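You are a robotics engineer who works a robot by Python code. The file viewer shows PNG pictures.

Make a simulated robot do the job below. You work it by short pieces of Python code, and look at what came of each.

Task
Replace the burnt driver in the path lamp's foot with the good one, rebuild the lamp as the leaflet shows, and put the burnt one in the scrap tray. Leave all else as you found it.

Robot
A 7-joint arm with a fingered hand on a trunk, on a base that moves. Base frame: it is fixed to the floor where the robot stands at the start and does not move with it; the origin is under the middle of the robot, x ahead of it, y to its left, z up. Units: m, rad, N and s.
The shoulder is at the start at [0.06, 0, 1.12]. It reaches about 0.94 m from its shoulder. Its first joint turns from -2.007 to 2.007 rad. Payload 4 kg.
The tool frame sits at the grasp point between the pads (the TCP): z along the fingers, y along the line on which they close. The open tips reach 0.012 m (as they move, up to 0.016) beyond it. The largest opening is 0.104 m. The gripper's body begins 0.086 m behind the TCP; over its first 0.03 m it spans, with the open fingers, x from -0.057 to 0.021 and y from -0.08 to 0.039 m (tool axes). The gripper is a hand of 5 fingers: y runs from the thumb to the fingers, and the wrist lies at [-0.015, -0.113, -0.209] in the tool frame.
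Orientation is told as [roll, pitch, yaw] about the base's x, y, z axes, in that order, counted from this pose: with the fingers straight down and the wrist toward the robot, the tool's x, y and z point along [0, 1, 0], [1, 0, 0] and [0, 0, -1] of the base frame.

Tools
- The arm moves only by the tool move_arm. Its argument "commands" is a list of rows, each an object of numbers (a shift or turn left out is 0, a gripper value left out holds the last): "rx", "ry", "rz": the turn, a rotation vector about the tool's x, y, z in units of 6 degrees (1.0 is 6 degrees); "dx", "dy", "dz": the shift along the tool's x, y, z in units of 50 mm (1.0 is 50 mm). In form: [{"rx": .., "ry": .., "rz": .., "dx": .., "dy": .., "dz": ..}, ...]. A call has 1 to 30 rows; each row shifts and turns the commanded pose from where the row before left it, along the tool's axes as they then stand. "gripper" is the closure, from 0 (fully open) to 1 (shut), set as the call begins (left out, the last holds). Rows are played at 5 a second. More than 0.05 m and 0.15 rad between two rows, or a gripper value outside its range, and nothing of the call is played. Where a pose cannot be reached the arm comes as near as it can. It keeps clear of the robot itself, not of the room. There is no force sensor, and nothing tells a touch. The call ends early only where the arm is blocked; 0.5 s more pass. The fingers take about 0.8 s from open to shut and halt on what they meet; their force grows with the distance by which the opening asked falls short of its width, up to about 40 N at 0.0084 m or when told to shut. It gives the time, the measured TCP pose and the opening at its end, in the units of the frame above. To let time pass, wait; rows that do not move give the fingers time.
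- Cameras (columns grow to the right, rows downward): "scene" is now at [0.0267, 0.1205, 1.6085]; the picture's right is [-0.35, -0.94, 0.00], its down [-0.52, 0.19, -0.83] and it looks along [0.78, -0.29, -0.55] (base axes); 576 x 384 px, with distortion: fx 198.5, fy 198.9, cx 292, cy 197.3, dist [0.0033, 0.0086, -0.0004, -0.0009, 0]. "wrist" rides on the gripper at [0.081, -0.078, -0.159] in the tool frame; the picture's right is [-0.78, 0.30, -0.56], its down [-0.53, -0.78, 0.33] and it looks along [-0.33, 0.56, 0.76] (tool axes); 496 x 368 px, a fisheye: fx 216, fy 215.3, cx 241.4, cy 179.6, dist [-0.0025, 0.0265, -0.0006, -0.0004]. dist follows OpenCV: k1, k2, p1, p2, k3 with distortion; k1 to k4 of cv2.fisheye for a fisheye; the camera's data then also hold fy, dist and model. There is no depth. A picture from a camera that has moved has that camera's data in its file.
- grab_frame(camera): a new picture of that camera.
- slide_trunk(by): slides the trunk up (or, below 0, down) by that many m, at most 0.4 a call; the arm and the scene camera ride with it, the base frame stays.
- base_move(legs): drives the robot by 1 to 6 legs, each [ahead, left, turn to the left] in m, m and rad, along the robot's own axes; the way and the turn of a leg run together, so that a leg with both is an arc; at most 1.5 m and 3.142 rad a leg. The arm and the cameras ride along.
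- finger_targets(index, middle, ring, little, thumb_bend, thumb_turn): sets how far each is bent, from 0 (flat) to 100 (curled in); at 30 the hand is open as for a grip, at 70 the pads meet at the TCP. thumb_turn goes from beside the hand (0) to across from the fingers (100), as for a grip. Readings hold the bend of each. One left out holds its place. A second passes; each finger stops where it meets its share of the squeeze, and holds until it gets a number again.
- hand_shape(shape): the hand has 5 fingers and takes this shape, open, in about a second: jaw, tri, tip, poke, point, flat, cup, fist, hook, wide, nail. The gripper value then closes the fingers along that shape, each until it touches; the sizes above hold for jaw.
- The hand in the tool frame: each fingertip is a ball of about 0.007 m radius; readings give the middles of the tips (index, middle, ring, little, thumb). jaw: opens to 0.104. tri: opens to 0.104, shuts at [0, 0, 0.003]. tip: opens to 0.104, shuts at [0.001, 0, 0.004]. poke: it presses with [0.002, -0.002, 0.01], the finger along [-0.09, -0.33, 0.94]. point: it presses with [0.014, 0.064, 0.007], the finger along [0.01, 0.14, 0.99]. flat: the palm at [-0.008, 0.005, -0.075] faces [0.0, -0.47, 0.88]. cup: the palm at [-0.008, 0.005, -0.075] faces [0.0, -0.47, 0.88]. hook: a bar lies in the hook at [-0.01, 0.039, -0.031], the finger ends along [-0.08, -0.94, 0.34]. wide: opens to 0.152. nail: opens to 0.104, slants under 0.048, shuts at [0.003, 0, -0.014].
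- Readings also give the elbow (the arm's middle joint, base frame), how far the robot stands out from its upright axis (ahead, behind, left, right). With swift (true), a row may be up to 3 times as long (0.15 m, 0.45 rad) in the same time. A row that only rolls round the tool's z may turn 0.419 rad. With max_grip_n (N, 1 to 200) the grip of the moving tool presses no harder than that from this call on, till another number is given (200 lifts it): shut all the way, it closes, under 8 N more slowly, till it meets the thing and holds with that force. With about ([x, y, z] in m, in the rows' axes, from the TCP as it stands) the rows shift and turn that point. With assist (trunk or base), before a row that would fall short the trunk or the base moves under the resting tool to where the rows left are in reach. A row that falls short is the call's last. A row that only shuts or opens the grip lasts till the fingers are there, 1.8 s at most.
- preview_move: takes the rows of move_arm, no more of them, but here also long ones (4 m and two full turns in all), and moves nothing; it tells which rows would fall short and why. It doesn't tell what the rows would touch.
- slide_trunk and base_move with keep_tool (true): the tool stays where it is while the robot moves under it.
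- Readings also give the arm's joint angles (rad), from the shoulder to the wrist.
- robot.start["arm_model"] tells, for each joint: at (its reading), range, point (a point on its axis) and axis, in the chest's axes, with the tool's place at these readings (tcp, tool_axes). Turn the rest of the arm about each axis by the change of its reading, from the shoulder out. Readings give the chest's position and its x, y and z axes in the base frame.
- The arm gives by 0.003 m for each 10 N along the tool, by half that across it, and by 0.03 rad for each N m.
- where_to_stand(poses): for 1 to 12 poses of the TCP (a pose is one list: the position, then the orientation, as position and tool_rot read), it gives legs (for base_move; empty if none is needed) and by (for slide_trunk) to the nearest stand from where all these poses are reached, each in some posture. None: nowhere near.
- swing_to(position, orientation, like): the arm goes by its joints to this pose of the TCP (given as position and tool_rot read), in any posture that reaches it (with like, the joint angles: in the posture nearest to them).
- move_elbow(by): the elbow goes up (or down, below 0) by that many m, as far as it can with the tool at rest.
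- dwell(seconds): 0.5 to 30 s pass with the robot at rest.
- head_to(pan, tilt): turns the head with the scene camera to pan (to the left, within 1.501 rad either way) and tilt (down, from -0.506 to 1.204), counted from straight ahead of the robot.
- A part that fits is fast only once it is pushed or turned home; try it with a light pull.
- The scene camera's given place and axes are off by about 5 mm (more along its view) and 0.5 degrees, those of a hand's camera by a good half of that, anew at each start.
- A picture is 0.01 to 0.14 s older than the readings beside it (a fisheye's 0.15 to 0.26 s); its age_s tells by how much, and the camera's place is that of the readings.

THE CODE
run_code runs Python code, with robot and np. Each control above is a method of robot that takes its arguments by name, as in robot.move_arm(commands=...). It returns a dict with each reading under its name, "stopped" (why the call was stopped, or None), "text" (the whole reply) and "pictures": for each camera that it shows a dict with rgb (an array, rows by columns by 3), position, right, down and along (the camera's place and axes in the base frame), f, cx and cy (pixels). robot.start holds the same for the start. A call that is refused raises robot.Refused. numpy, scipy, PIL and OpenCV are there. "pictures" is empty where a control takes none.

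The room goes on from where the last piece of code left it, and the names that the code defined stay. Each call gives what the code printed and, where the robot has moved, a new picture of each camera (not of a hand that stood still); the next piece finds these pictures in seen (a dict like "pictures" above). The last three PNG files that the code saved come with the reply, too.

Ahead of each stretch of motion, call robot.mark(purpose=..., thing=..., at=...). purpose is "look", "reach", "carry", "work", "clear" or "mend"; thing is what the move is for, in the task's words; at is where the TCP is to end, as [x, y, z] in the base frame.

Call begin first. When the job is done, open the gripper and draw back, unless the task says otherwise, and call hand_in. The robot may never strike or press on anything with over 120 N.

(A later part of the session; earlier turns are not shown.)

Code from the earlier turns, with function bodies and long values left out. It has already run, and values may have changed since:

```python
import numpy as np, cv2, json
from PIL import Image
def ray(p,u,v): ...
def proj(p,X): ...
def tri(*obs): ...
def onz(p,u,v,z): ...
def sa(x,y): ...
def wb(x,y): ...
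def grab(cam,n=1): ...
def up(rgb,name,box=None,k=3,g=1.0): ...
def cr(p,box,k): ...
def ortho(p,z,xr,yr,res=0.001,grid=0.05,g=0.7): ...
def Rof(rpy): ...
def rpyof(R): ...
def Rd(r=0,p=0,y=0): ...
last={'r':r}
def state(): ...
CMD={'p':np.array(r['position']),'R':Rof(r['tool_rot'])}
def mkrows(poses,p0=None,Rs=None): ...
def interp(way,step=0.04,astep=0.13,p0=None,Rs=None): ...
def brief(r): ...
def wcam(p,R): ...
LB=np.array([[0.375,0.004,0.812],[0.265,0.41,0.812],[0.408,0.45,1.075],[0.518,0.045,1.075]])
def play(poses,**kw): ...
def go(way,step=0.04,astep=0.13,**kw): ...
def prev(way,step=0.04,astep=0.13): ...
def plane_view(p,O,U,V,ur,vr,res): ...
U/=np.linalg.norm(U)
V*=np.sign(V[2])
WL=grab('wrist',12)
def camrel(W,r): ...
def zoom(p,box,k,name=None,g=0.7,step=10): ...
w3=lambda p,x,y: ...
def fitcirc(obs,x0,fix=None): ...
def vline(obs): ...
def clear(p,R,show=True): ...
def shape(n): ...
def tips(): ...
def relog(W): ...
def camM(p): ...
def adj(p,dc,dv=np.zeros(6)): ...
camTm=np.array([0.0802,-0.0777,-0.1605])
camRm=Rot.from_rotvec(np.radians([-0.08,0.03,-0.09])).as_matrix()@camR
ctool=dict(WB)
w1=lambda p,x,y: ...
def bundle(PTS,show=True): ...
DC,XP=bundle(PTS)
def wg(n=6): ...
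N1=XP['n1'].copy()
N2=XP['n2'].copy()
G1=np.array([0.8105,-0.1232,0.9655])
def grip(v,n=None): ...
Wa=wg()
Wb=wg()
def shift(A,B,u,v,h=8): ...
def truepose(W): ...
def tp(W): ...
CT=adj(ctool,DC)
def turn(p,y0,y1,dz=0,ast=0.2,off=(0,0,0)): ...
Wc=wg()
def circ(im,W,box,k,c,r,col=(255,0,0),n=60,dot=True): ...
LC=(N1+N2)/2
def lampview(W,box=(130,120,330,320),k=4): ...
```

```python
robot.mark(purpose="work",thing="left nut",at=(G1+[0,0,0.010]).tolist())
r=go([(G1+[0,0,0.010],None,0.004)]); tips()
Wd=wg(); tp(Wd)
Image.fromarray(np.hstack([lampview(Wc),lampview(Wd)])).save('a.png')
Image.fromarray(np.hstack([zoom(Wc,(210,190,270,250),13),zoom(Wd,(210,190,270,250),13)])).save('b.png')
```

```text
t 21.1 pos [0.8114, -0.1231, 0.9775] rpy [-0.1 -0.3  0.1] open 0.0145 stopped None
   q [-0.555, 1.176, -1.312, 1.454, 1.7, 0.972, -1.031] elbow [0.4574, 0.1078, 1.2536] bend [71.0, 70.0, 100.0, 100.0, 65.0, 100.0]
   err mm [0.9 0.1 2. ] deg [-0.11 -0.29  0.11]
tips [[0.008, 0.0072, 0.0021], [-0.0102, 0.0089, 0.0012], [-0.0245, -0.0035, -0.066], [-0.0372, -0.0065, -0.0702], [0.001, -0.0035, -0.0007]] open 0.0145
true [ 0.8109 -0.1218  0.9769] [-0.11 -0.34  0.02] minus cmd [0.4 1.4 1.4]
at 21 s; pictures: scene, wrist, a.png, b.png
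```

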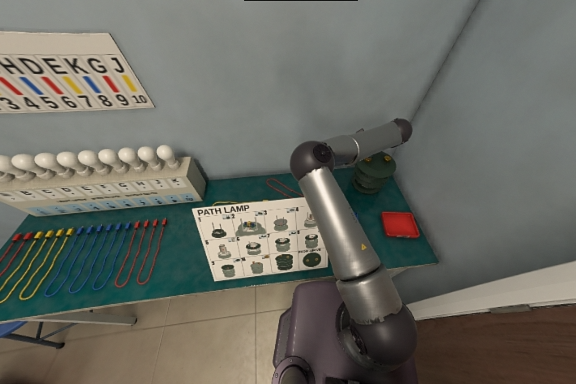

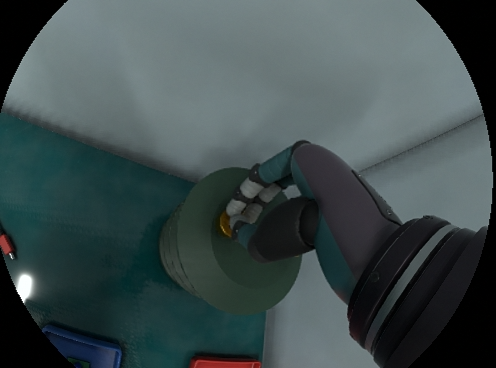

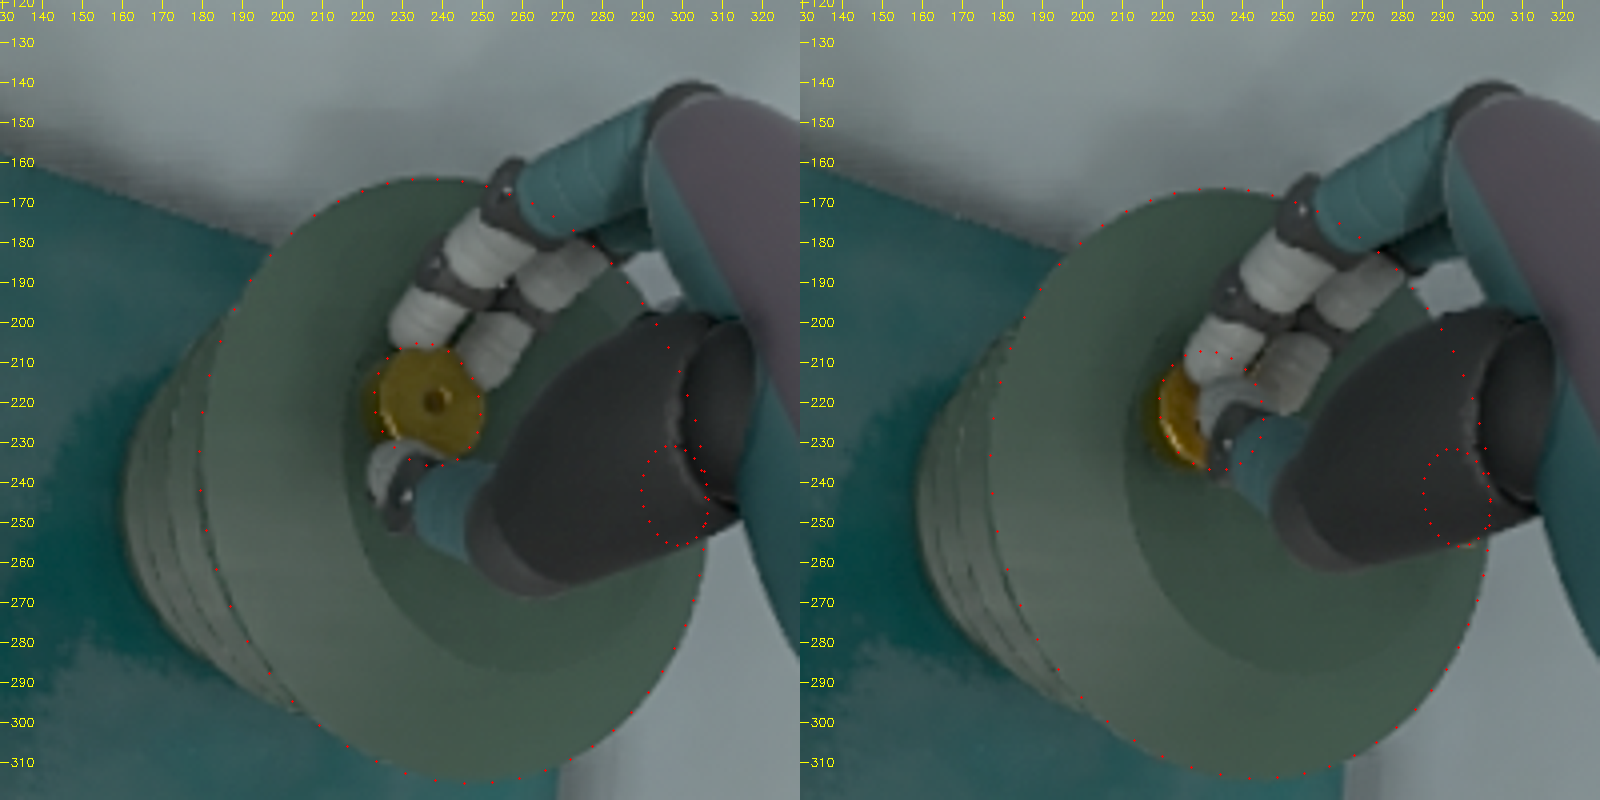

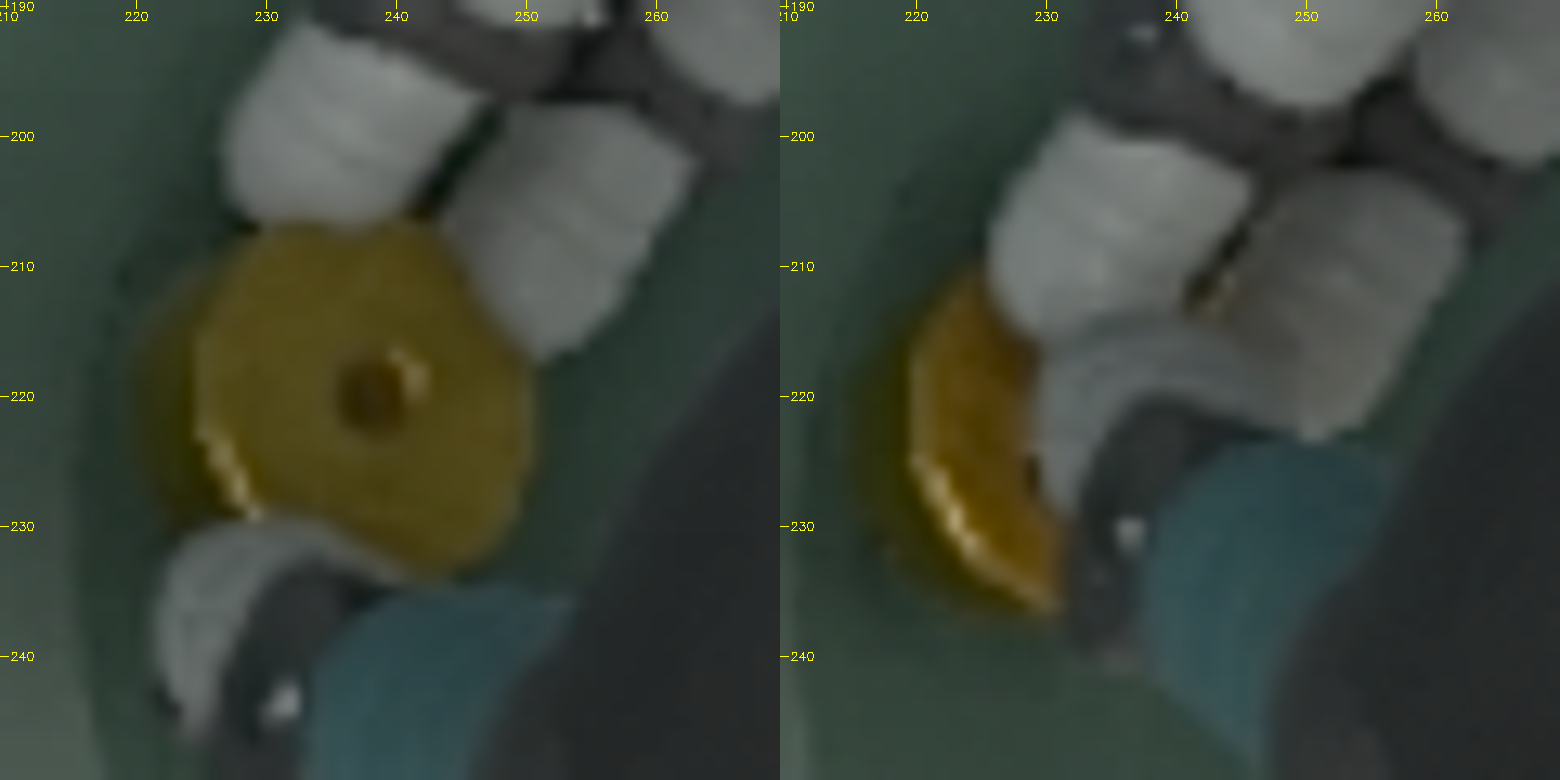

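```python
pv=robot.preview_move(commands=mkrows(turn(G1+[0,0,0.01],0,-50))); print(pv.keys(),pv['text'])
G1=np.array([0.8103,-0.1240,0.9625])
robot.mark(purpose="mend",thing="left nut",at=G1.tolist())
ps=[(CMD['p']+[0,0,0.002],CMD['R'])]*2+turn(G1+[0,0,0.013],0,-50,dz=-0.004)+interp([(G1,None,0.005)],p0=G1+[0,0,0.009],Rs=Rd(0,0,-50))
r=play(ps,gripper=0.55); tips()
We=wg(); tp(We)
zoom(We,(190,170,290,270),10,'a.png'); 
print(tri((We,*proj(We,N1)[0]),(Wa,237.8,219.3)))
im=zoom(We,(190,170,290,270),10); circ(im,We,(190,170),10,N1,0.0143,n=30); Image.fromarray(im).save('a.png')
```

```text
dict_keys(['stopped', 'text', 'every row is in reach', 'fingertips at the last pose, as now bent (base frame)', 'pictures']) every row is in reach
fingertips at the last pose, as now bent (base frame): [[0.821, -0.122, 0.975], [0.81, -0.135, 0.974], [0.787, -0.133, 1.037], [0.778, -0.139, 1.042], [0.806, -0.116, 0.976]]
t 23.9 pos [0.8107, -0.1227, 0.965] rpy [  0.3  -0.2 -49.8] open 0.0486 stopped None
   q [-0.71, 1.442, -1.571, 1.363, 1.292, 0.963, 0.262] elbow [0.4454, 0.1657, 1.1642] bend [52.0, 52.0, 95.0, 96.0, 50.0, 100.0]
   err mm [0.4 1.3 2.5] deg [ 0.05 -0.33  0.15]
tips [[0.0078, 0.0311, 0.0037], [-0.0079, 0.031, 0.0045], [-0.0252, -0.007, -0.0555], [-0.0357, -0.0088, -0.0607], [0.0009, -0.0323, 0.0032]] open 0.0486
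true [ 0.8088 -0.1229  0.9646] [  0.13  -0.17 -49.86] minus cmd [-1.5  1.1  2.1]
(array([ 0.8101, -0.1244,  0.9629]), [0.0001, 0.0001])
at 24 s; pictures: scene, wrist, a.png
```

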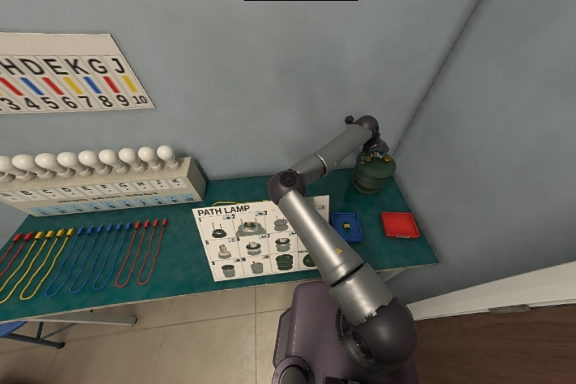

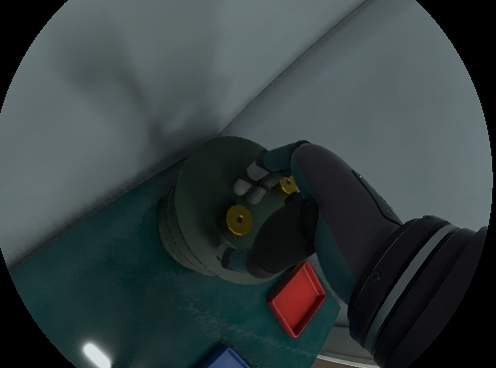

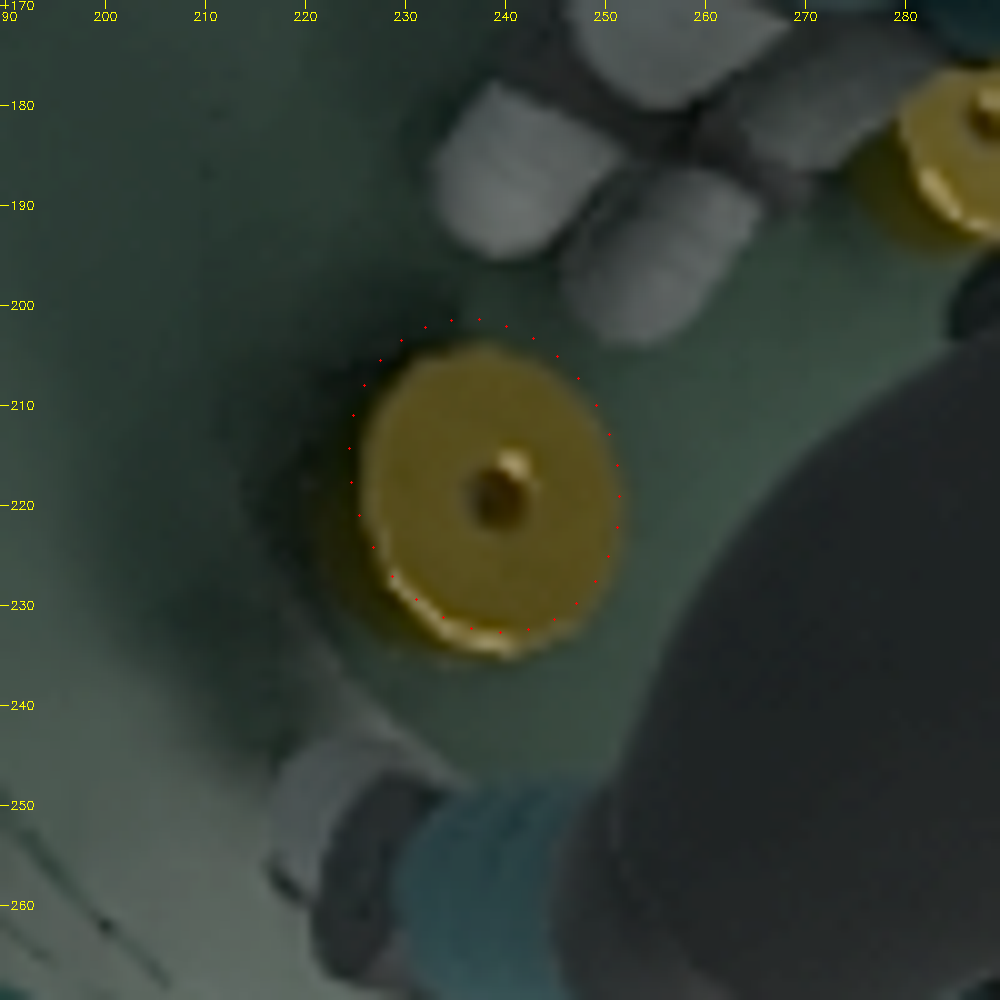

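```python
print(onz(We,238.7,219.3,0.9657), onz(CT,238.7,219.3,-0.001))
def stroke(p0,p1,y0,y1,step=0.2):
    n=max(1,int(np.ceil(abs(np.radians(y1-y0))/step)))
    return [(np.array(p0)+(np.array(p1)-p0)*i/n,Rd(0,0,y0+(y1-y0)*i/n)) for i in range(1,n+1)]
robot.mark(purpose="work",thing="left nut",at=(G1+[0,0,0.003]).tolist())
grip(1.0,20)
Wf=wg(); tp(Wf)
r=play(stroke(G1,G1+[-0.002,0,0.003],-50,55,0.148)); tips()
Wg=wg(); tp(Wg)
Image.fromarray(np.hstack([lampview(Wf),lampview(Wg,(130,140,330,340))])).save('a.png')
Image.fromarray(np.hstack([zoom(Wf,(210,190,270,250),13),zoom(Wg,(210,190,270,250),13)])).save('b.png')
```

```text
[ 0.8082 -0.1217  0.9657] [ 0.0003 -0.0012 -0.001 ]
t 25.6 pos [0.8105, -0.123, 0.9646] rpy [  0.3  -0.2 -49.8] open 0.0173 stopped None
   q [-0.71, 1.442, -1.569, 1.365, 1.293, 0.962, 0.26] elbow [0.4454, 0.1657, 1.1642] bend [63.0, 65.0, 97.0, 99.0, 62.0, 100.0]
tips [[0.0086, 0.0159, 0.004], [-0.0085, 0.0144, 0.0032], [-0.0256, -0.0072, -0.059], [-0.0346, -0.0086, -0.0652], [-0.0011, -0.0181, 0.0026]] open 0.0173
true [ 0.8085 -0.1232  0.9642] [  0.13  -0.18 -49.83] minus cmd [-1.8  0.8  1.7]
t 28.8 pos [0.8097, -0.1238, 0.965] rpy [-0.6 -0.5 55.3] open 0.0153 stopped None
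   q [-0.211, 1.204, -1.124, 1.101, 1.686, 1.491, -1.815] elbow [0.5034, 0.0055, 1.2501] bend [62.0, 65.0, 100.0, 100.0, 62.0, 100.0]
   err mm [ 1.4  0.2 -0.5] deg [ 0.05 -0.73  0.29]
tips [[0.0086, 0.0159, 0.004], [-0.0102, 0.0136, 0.0044], [-0.0246, -0.0041, -0.0656], [-0.0367, -0.0051, -0.0707], [-0.0015, -0.0178, 0.003]] open 0.0153
true [ 0.8101 -0.1248  0.9639] [-0.55 -0.39 55.28] minus cmd [ 1.8 -0.8 -1.6]
at 29 s; pictures: scene, wrist, a.png, b.png
```

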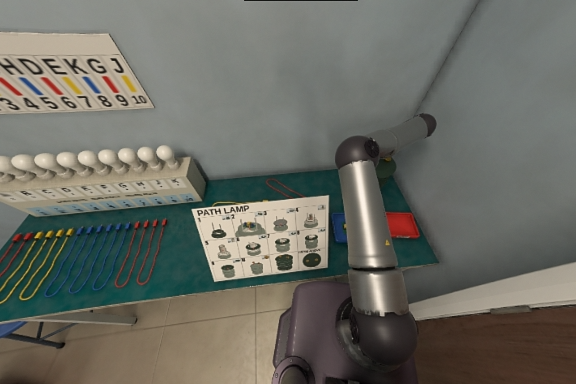

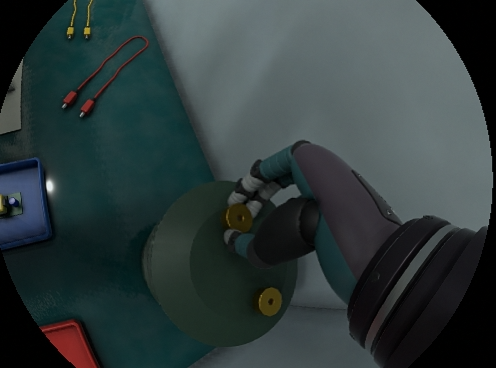

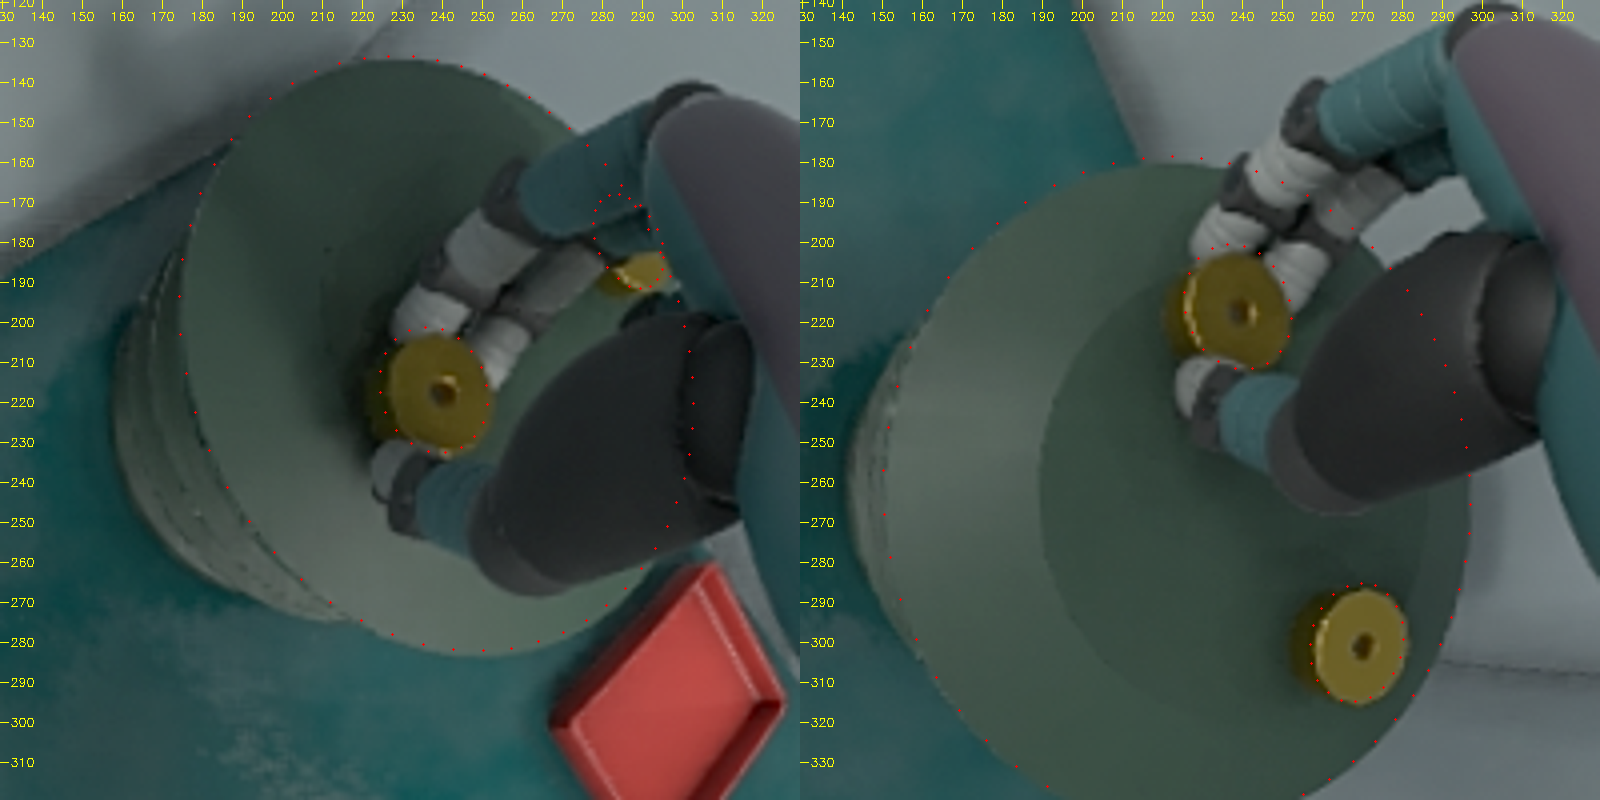

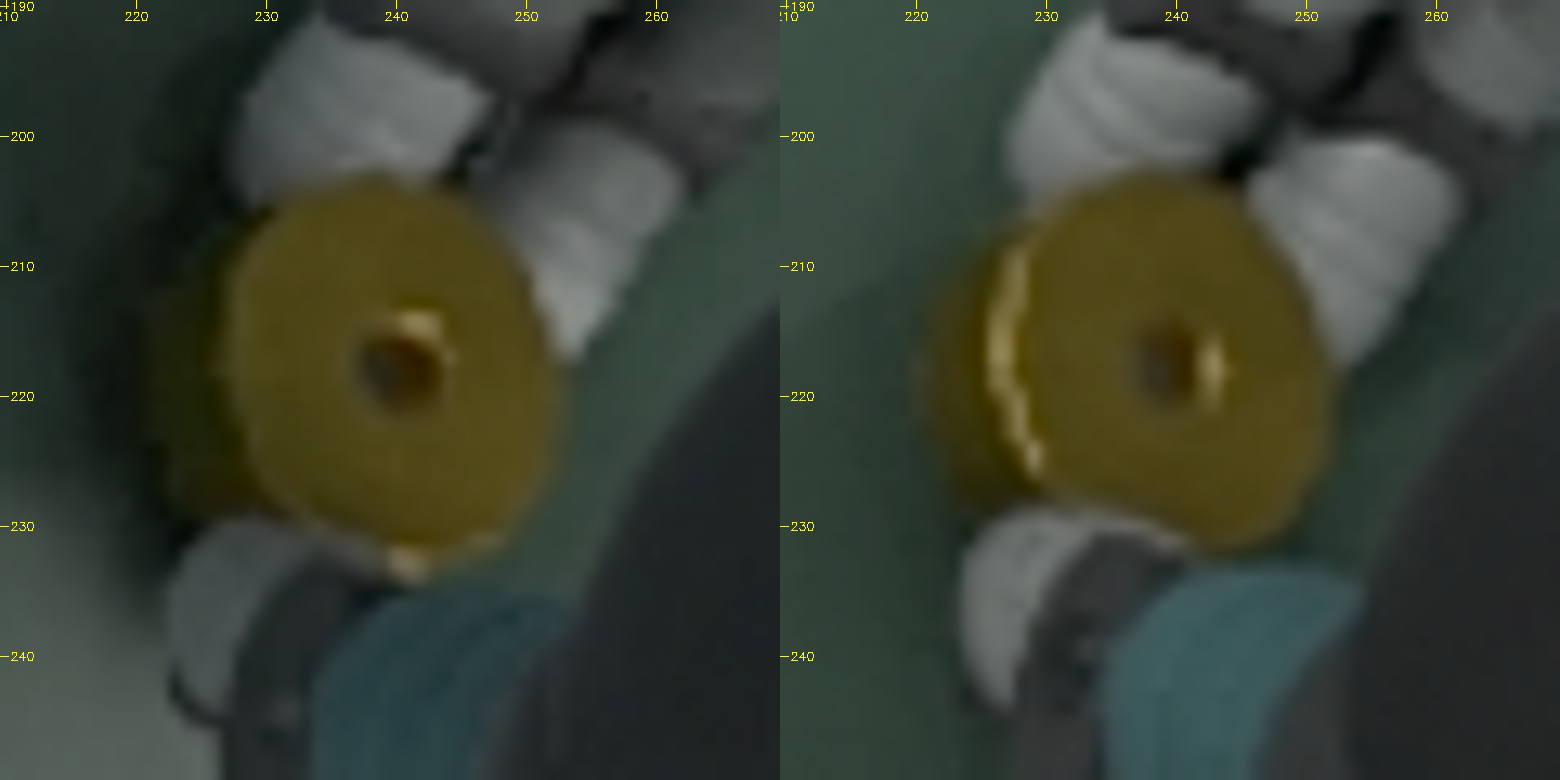

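```python
robot.mark(purpose="work",thing="left nut",at=(CMD['p']+[0,0,0.004]).tolist())
r=go([(CMD['p']+[0,0,0.004],None,0.002)]); tips()
Wh=wg(); tp(Wh)
for nm,u,v,z in [('nut',239,218,0.965),('nut2',270,301,0.965),('cap/wall',213,180,0.94),('cap top edge',190,260,0.952),('foot',142,260,0.803),('plug',88,107,0.805),('tray',43,160,0.815)]:
    X=onz(Wg,u,v,z); print(nm,shift(Wg,Wh,u,v,6 if nm=='nut' else 10),'if static',(proj(Wh,X)[0]-[u,v]).round(2))
Image.fromarray(np.hstack([lampview(Wg,(130,140,330,340)),lampview(Wh,(130,140,330,340))])).save('a.png')
Image.fromarray(np.hstack([zoom(Wg,(210,190,270,250),13),zoom(Wh,(210,190,270,250),13)])).save('b.png')
Image.fromarray(plane_view(WL,LB[1],U,V,(0.11,0.31),(0.0,0.10),0.000125)).save('c.png')
```

```text
t 29.4 pos [0.8095, -0.1238, 0.9655] rpy [-0.6 -0.5 55.3] open 0.0152 stopped None
   q [-0.213, 1.201, -1.124, 1.105, 1.684, 1.491, -1.815] elbow [0.5034, 0.0055, 1.2501] bend [62.0, 64.0, 100.0, 100.0, 63.0, 100.0]
   err mm [ 1.2  0.2 -4. ] deg [ 0.05 -0.73  0.29]
tips [[0.0086, 0.0159, 0.004], [-0.0102, 0.0136, 0.0044], [-0.0246, -0.0041, -0.0656], [-0.0367, -0.0051, -0.0707], [-0.0015, -0.0178, 0.003]] open 0.0152
true [ 0.8099 -0.1244  0.9649] [-0.59 -0.51 55.21] minus cmd [ 1.6 -0.4 -4.6]
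nut (array([-0.11,  0.01]), 0.006) if static [-0.25  0.58]
nut2 (array([-1.17,  0.86]), 0.018) if static [-0.33  0.1 ]
cap/wall (array([0.44, 0.19]), 0.006) if static [-0.3   0.69]
cap top edge (array([-0.93,  1.34]), 0.004) if static [0.09 0.44]
foot (array([-0.41, -2.56]), 0.02) if static [0.02 0.41]
plug (array([ 2.23, -0.88]), 0.039) if static [-0.23  0.72]
tray (array([ 1.46, -2.35]), 0.036) if static [-0.05  0.79]
at 29 s; pictures: scene, wrist, a.png, b.png, c.png
```

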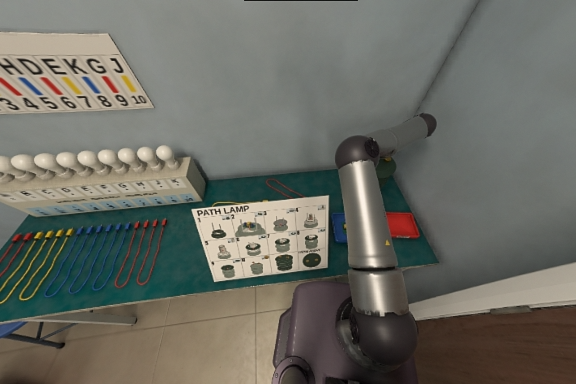

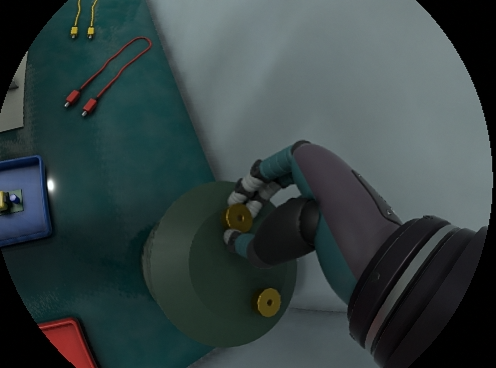

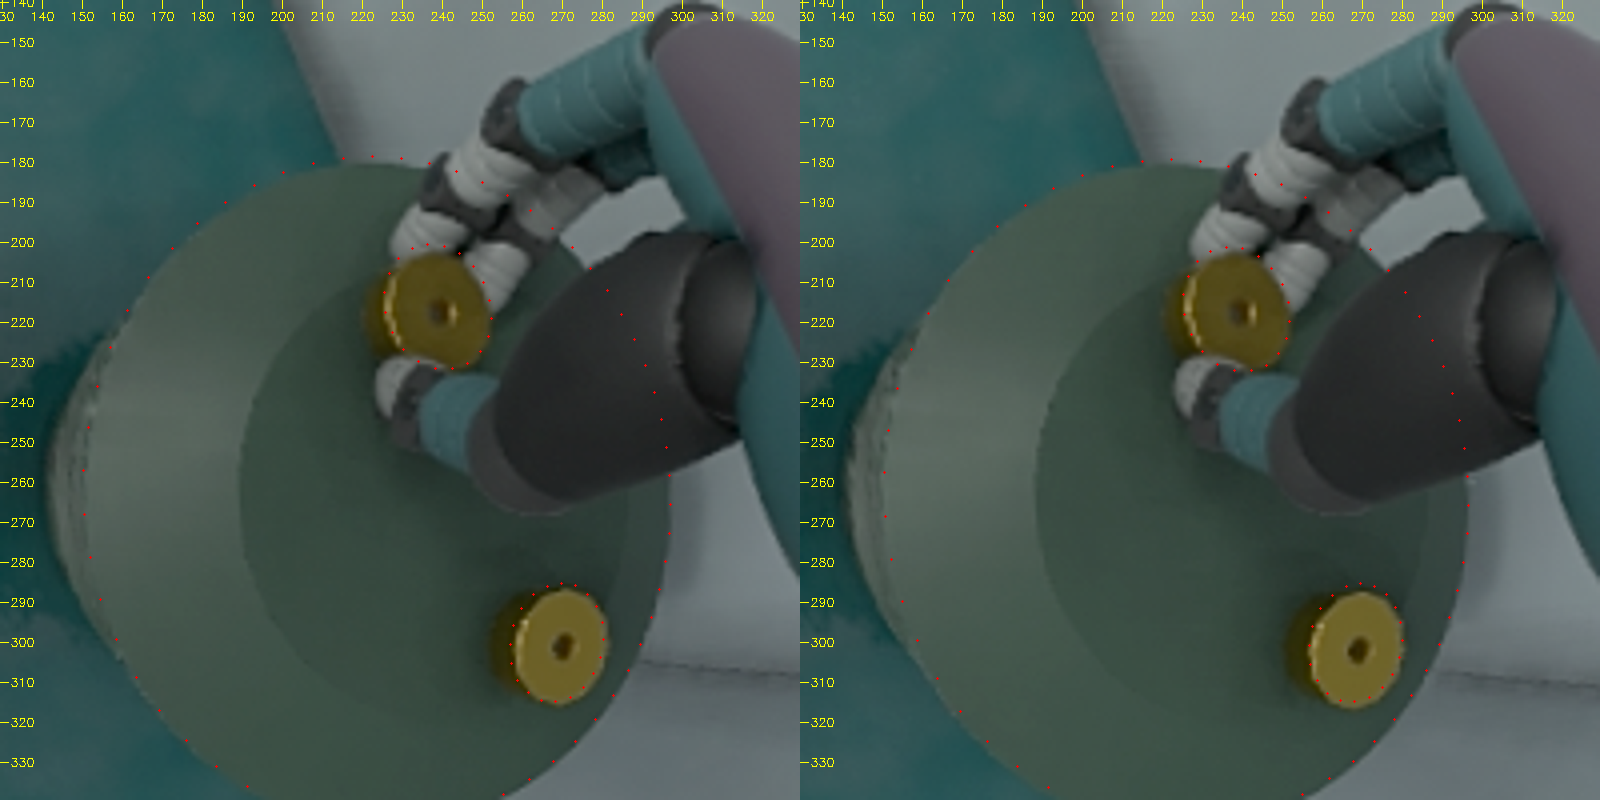

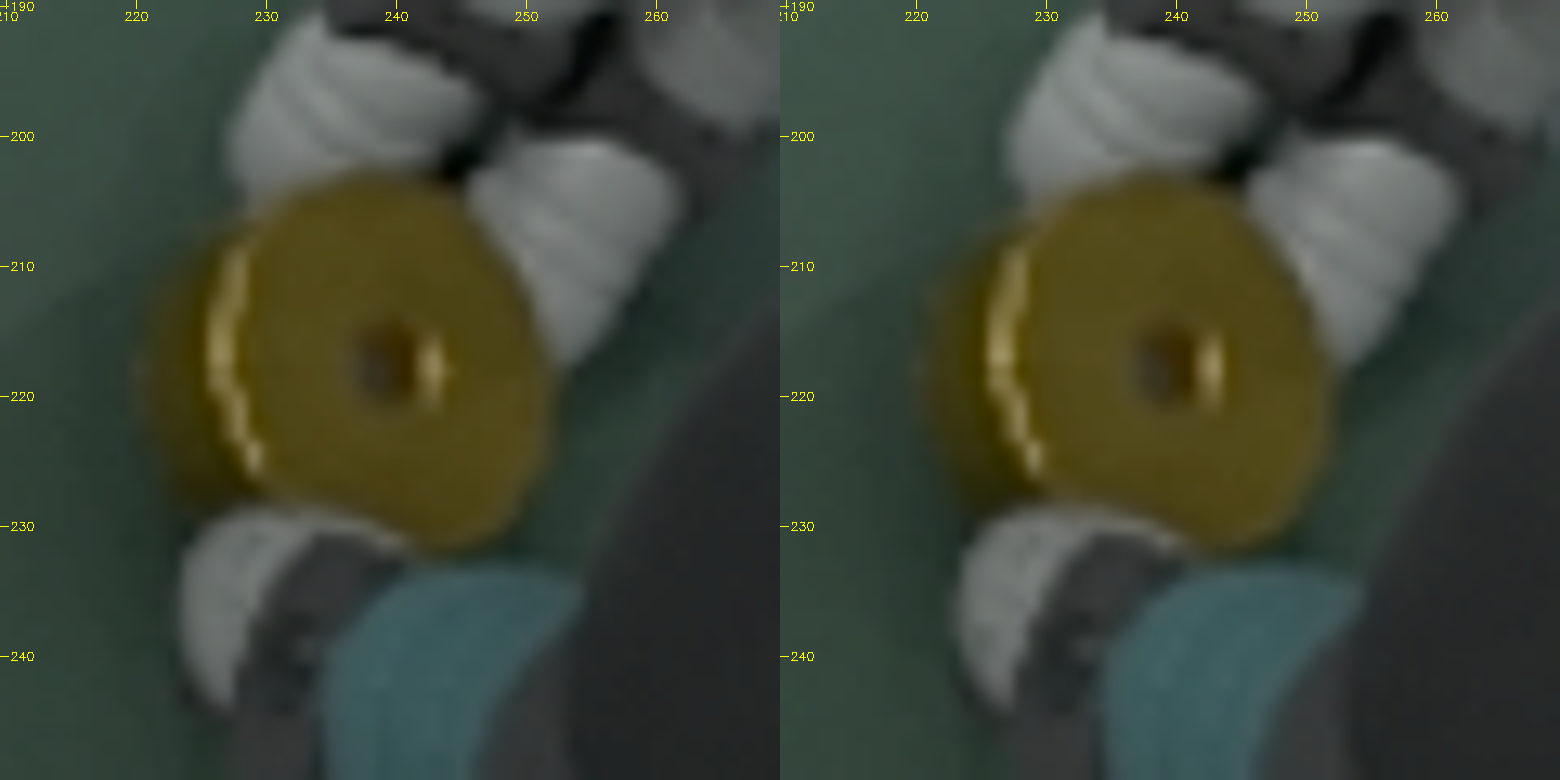

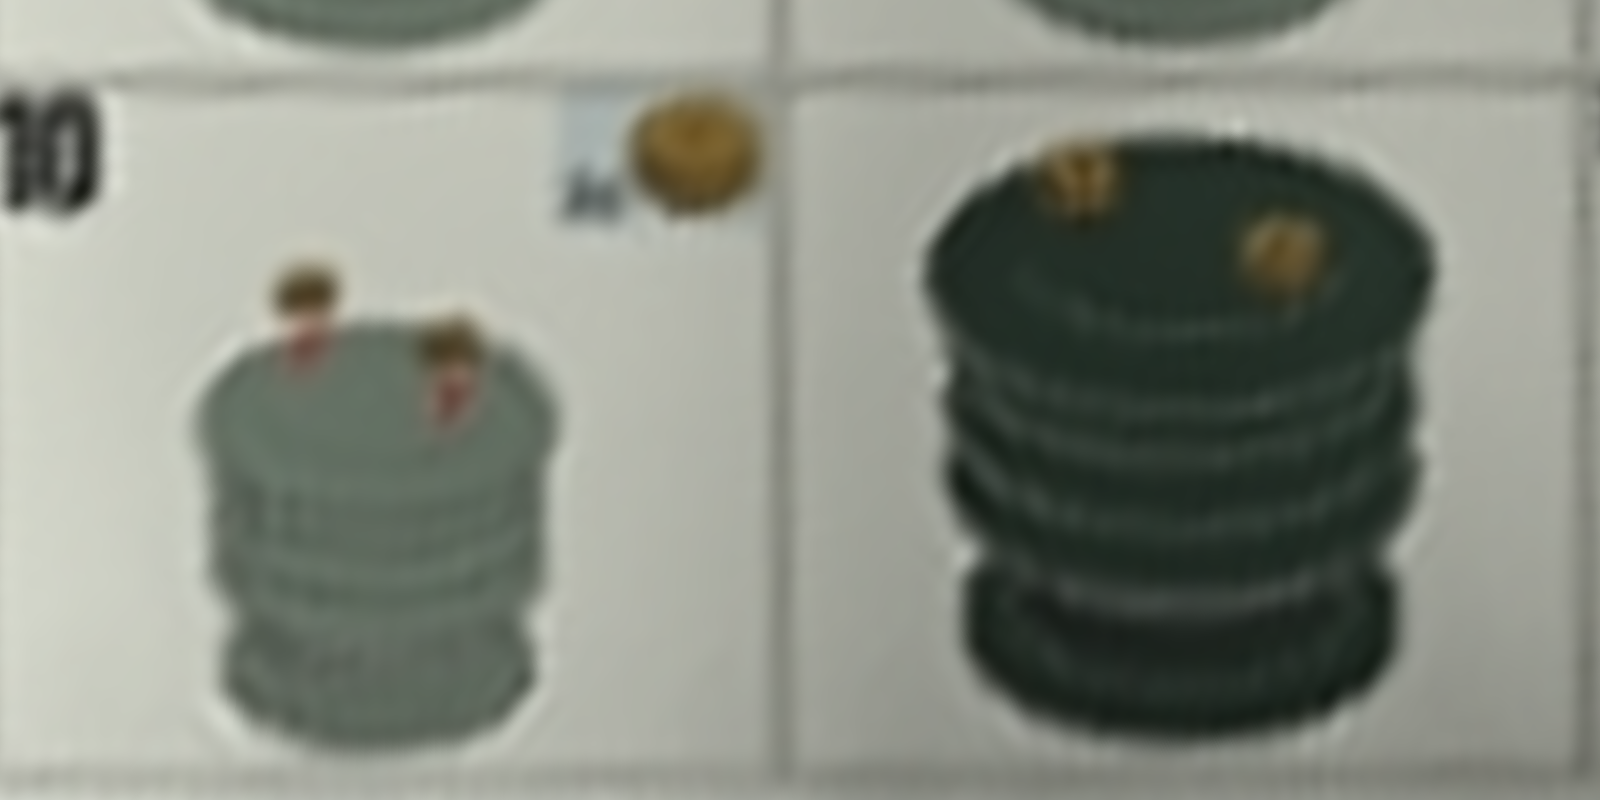

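```python
robot.mark(purpose="work",thing="left nut",at=G1.tolist())
r=go([(G1+[-0.002,0,0.002],None,0.005)])
ps=[(CMD['p'],CMD['R'])]+stroke(CMD['p'],G1,55,-50,0.148)
r=play(ps,gripper=0.55); tips()
Wi=wg(); tp(Wi)
for nm,u,v,z,h in [('nut',239,219,0.965,17),('nut bore',239,219,0.965,6),('nut2',286,185,0.965,7),('cap/wall',189,151,0.94,10),('cap rim',225,136,0.94,10),('cap rim l',177,200,0.94,10),('foot',160,220,0.803,10),('tray',305,262,0.815,8),('tray',222,347,0.815,8)]:
    X=onz(We,u,v,z); print(nm,shift(We,Wi,u,v,h),'if static',(proj(Wi,X)[0]-[u,v]).round(2))
Image.fromarray(np.hstack([zoom(We,(210,190,270,250),13),zoom(Wi,(210,190,270,250),13)])).save('b.png')
```

```text
t 29.8 pos [0.8095, -0.1237, 0.965] rpy [-0.7 -0.5 55.3] open 0.0152 stopped None
   q [-0.211, 1.203, -1.122, 1.105, 1.684, 1.489, -1.817] elbow [0.5034, 0.0055, 1.2501] bend [62.0, 65.0, 100.0, 100.0, 63.0, 100.0]
   err mm [1.2 0.3 0.5] deg [-0.02 -0.83  0.29]
t 34.0 pos [0.8109, -0.1221, 0.9633] rpy [  0.1  -0.2 -50.1] open 0.0472 stopped None
   q [-0.709, 1.433, -1.56, 1.358, 1.271, 0.956, 0.278] elbow [0.4445, 0.1659, 1.1696] bend [52.0, 52.0, 95.0, 97.0, 52.0, 100.0]
   err mm [0.6 1.9 0.8] deg [-0.1  -0.24 -0.08]
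tips [[0.0093, 0.0308, 0.0043], [-0.0093, 0.0312, 0.0042], [-0.0251, -0.0079, -0.0554], [-0.037, -0.0094, -0.062], [0.0007, -0.032, 0.0029]] open 0.0472
true [ 0.811  -0.1224  0.9627] [ 3.000e-02 -3.200e-01 -5.005e+01] minus cmd [0.7 1.6 0.2]
nut (array([ 2.33, -0.87]), 0.068) if static [2.63 1.61]
nut bore (array([ 2.31, -1.2 ]), 0.047) if static [2.63 1.61]
nut2 (array([ 2.11, -1.05]), 0.142) if static [1.97 0.97]
cap/wall (array([ 0.87, -0.83]), 0.029) if static [1.57 1.06]
cap rim (array([ 1.23, -1.15]), 0.008) if static [1.54 0.79]
cap rim l (array([ 1.21, -1.52]), 0.031) if static [1.95 1.72]
foot (array([0.72, 1.38]), 0.09) if static [0.8 1.2]
tray (array([ 1.08, -0.41]), 0.044) if static [0.83 0.4 ]
tray (array([1.18, 0.72]), 0.014) if static [1.59 1.15]
at 34 s; pictures: scene, wrist, b.png
```

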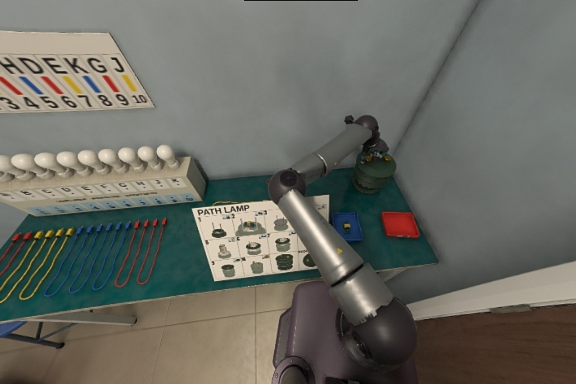

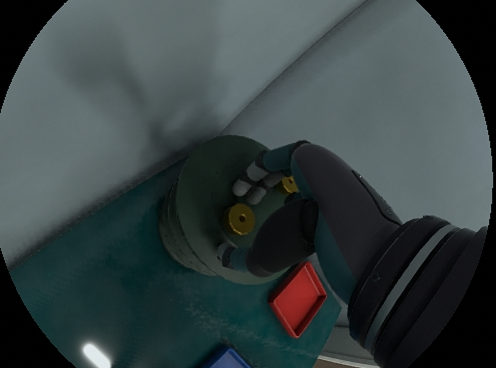

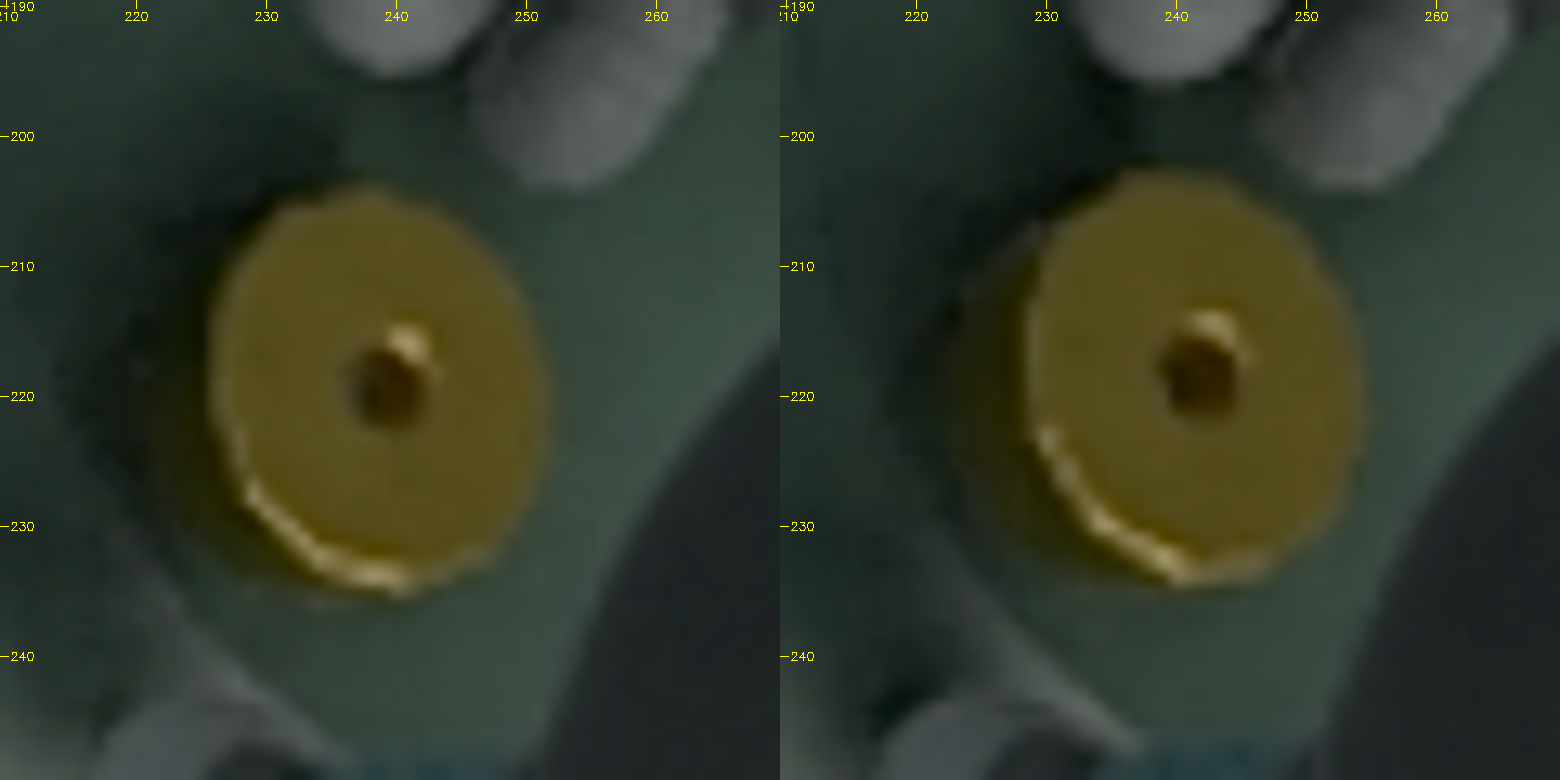

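```python
print(onz(Wi,241.3,218.4,0.966))
robot.mark(purpose="work",thing="left nut",at=(G1+[0,0,0.003]).tolist())
grip(1.0,20)
Wf2=wg(); tp(Wf2)
r=play(stroke(G1,G1+[-0.0015,0.0,0.004],-50,60,0.148)); tips()
Wg2=wg(); tp(Wg2)
Image.fromarray(np.hstack([lampview(Wg,(130,140,330,340)),lampview(Wg2,(130,140,330,340))])).save('a.png')
Image.fromarray(np.hstack([zoom(Wf2,(210,190,270,250),13),zoom(Wg2,(210,190,270,250),13)])).save('b.png')
```

```text
[ 0.8103 -0.1226  0.966 ]
t 35.9 pos [0.8111, -0.1228, 0.9652] rpy [  0.1  -0.2 -50.1] open 0.0084 stopped None
   q [-0.709, 1.433, -1.56, 1.358, 1.271, 0.956, 0.276] elbow [0.4445, 0.1659, 1.1696] bend [66.0, 66.0, 97.0, 98.0, 66.0, 100.0]
tips [[0.0096, 0.0112, 0.0041], [-0.0092, 0.0121, 0.0037], [-0.025, -0.0071, -0.058], [-0.0359, -0.0082, -0.0634], [-0.0007, -0.0163, 0.0031]] open 0.0084
true [ 0.8111 -0.123   0.964 ] [  0.14  -0.36 -50.1 ] minus cmd [0.8 1.  1.5]
t 39.0 pos [0.8103, -0.1239, 0.9669] rpy [ 0.1 -0.3 60. ] open 0.0072 stopped None
   q [-0.173, 1.208, -1.091, 1.037, 1.642, 1.532, -1.843] elbow [0.5041, -0.004, 1.2426] bend [65.0, 67.0, 100.0, 100.0, 65.0, 100.0]
   err mm [1.5 0.1 0.4] deg [ 0.31 -0.04  0.05]
tips [[0.0088, 0.0122, 0.0048], [-0.0096, 0.0111, 0.0036], [-0.0251, -0.0031, -0.066], [-0.036, -0.0051, -0.0702], [-0.0021, -0.0133, 0.0034]] open 0.0072
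true [ 0.8094 -0.1245  0.965 ] [ 0.13 -0.24 60.  ] minus cmd [ 0.6 -0.5 -1.5]
at 39 s; pictures: scene, wrist, a.png, b.png
```

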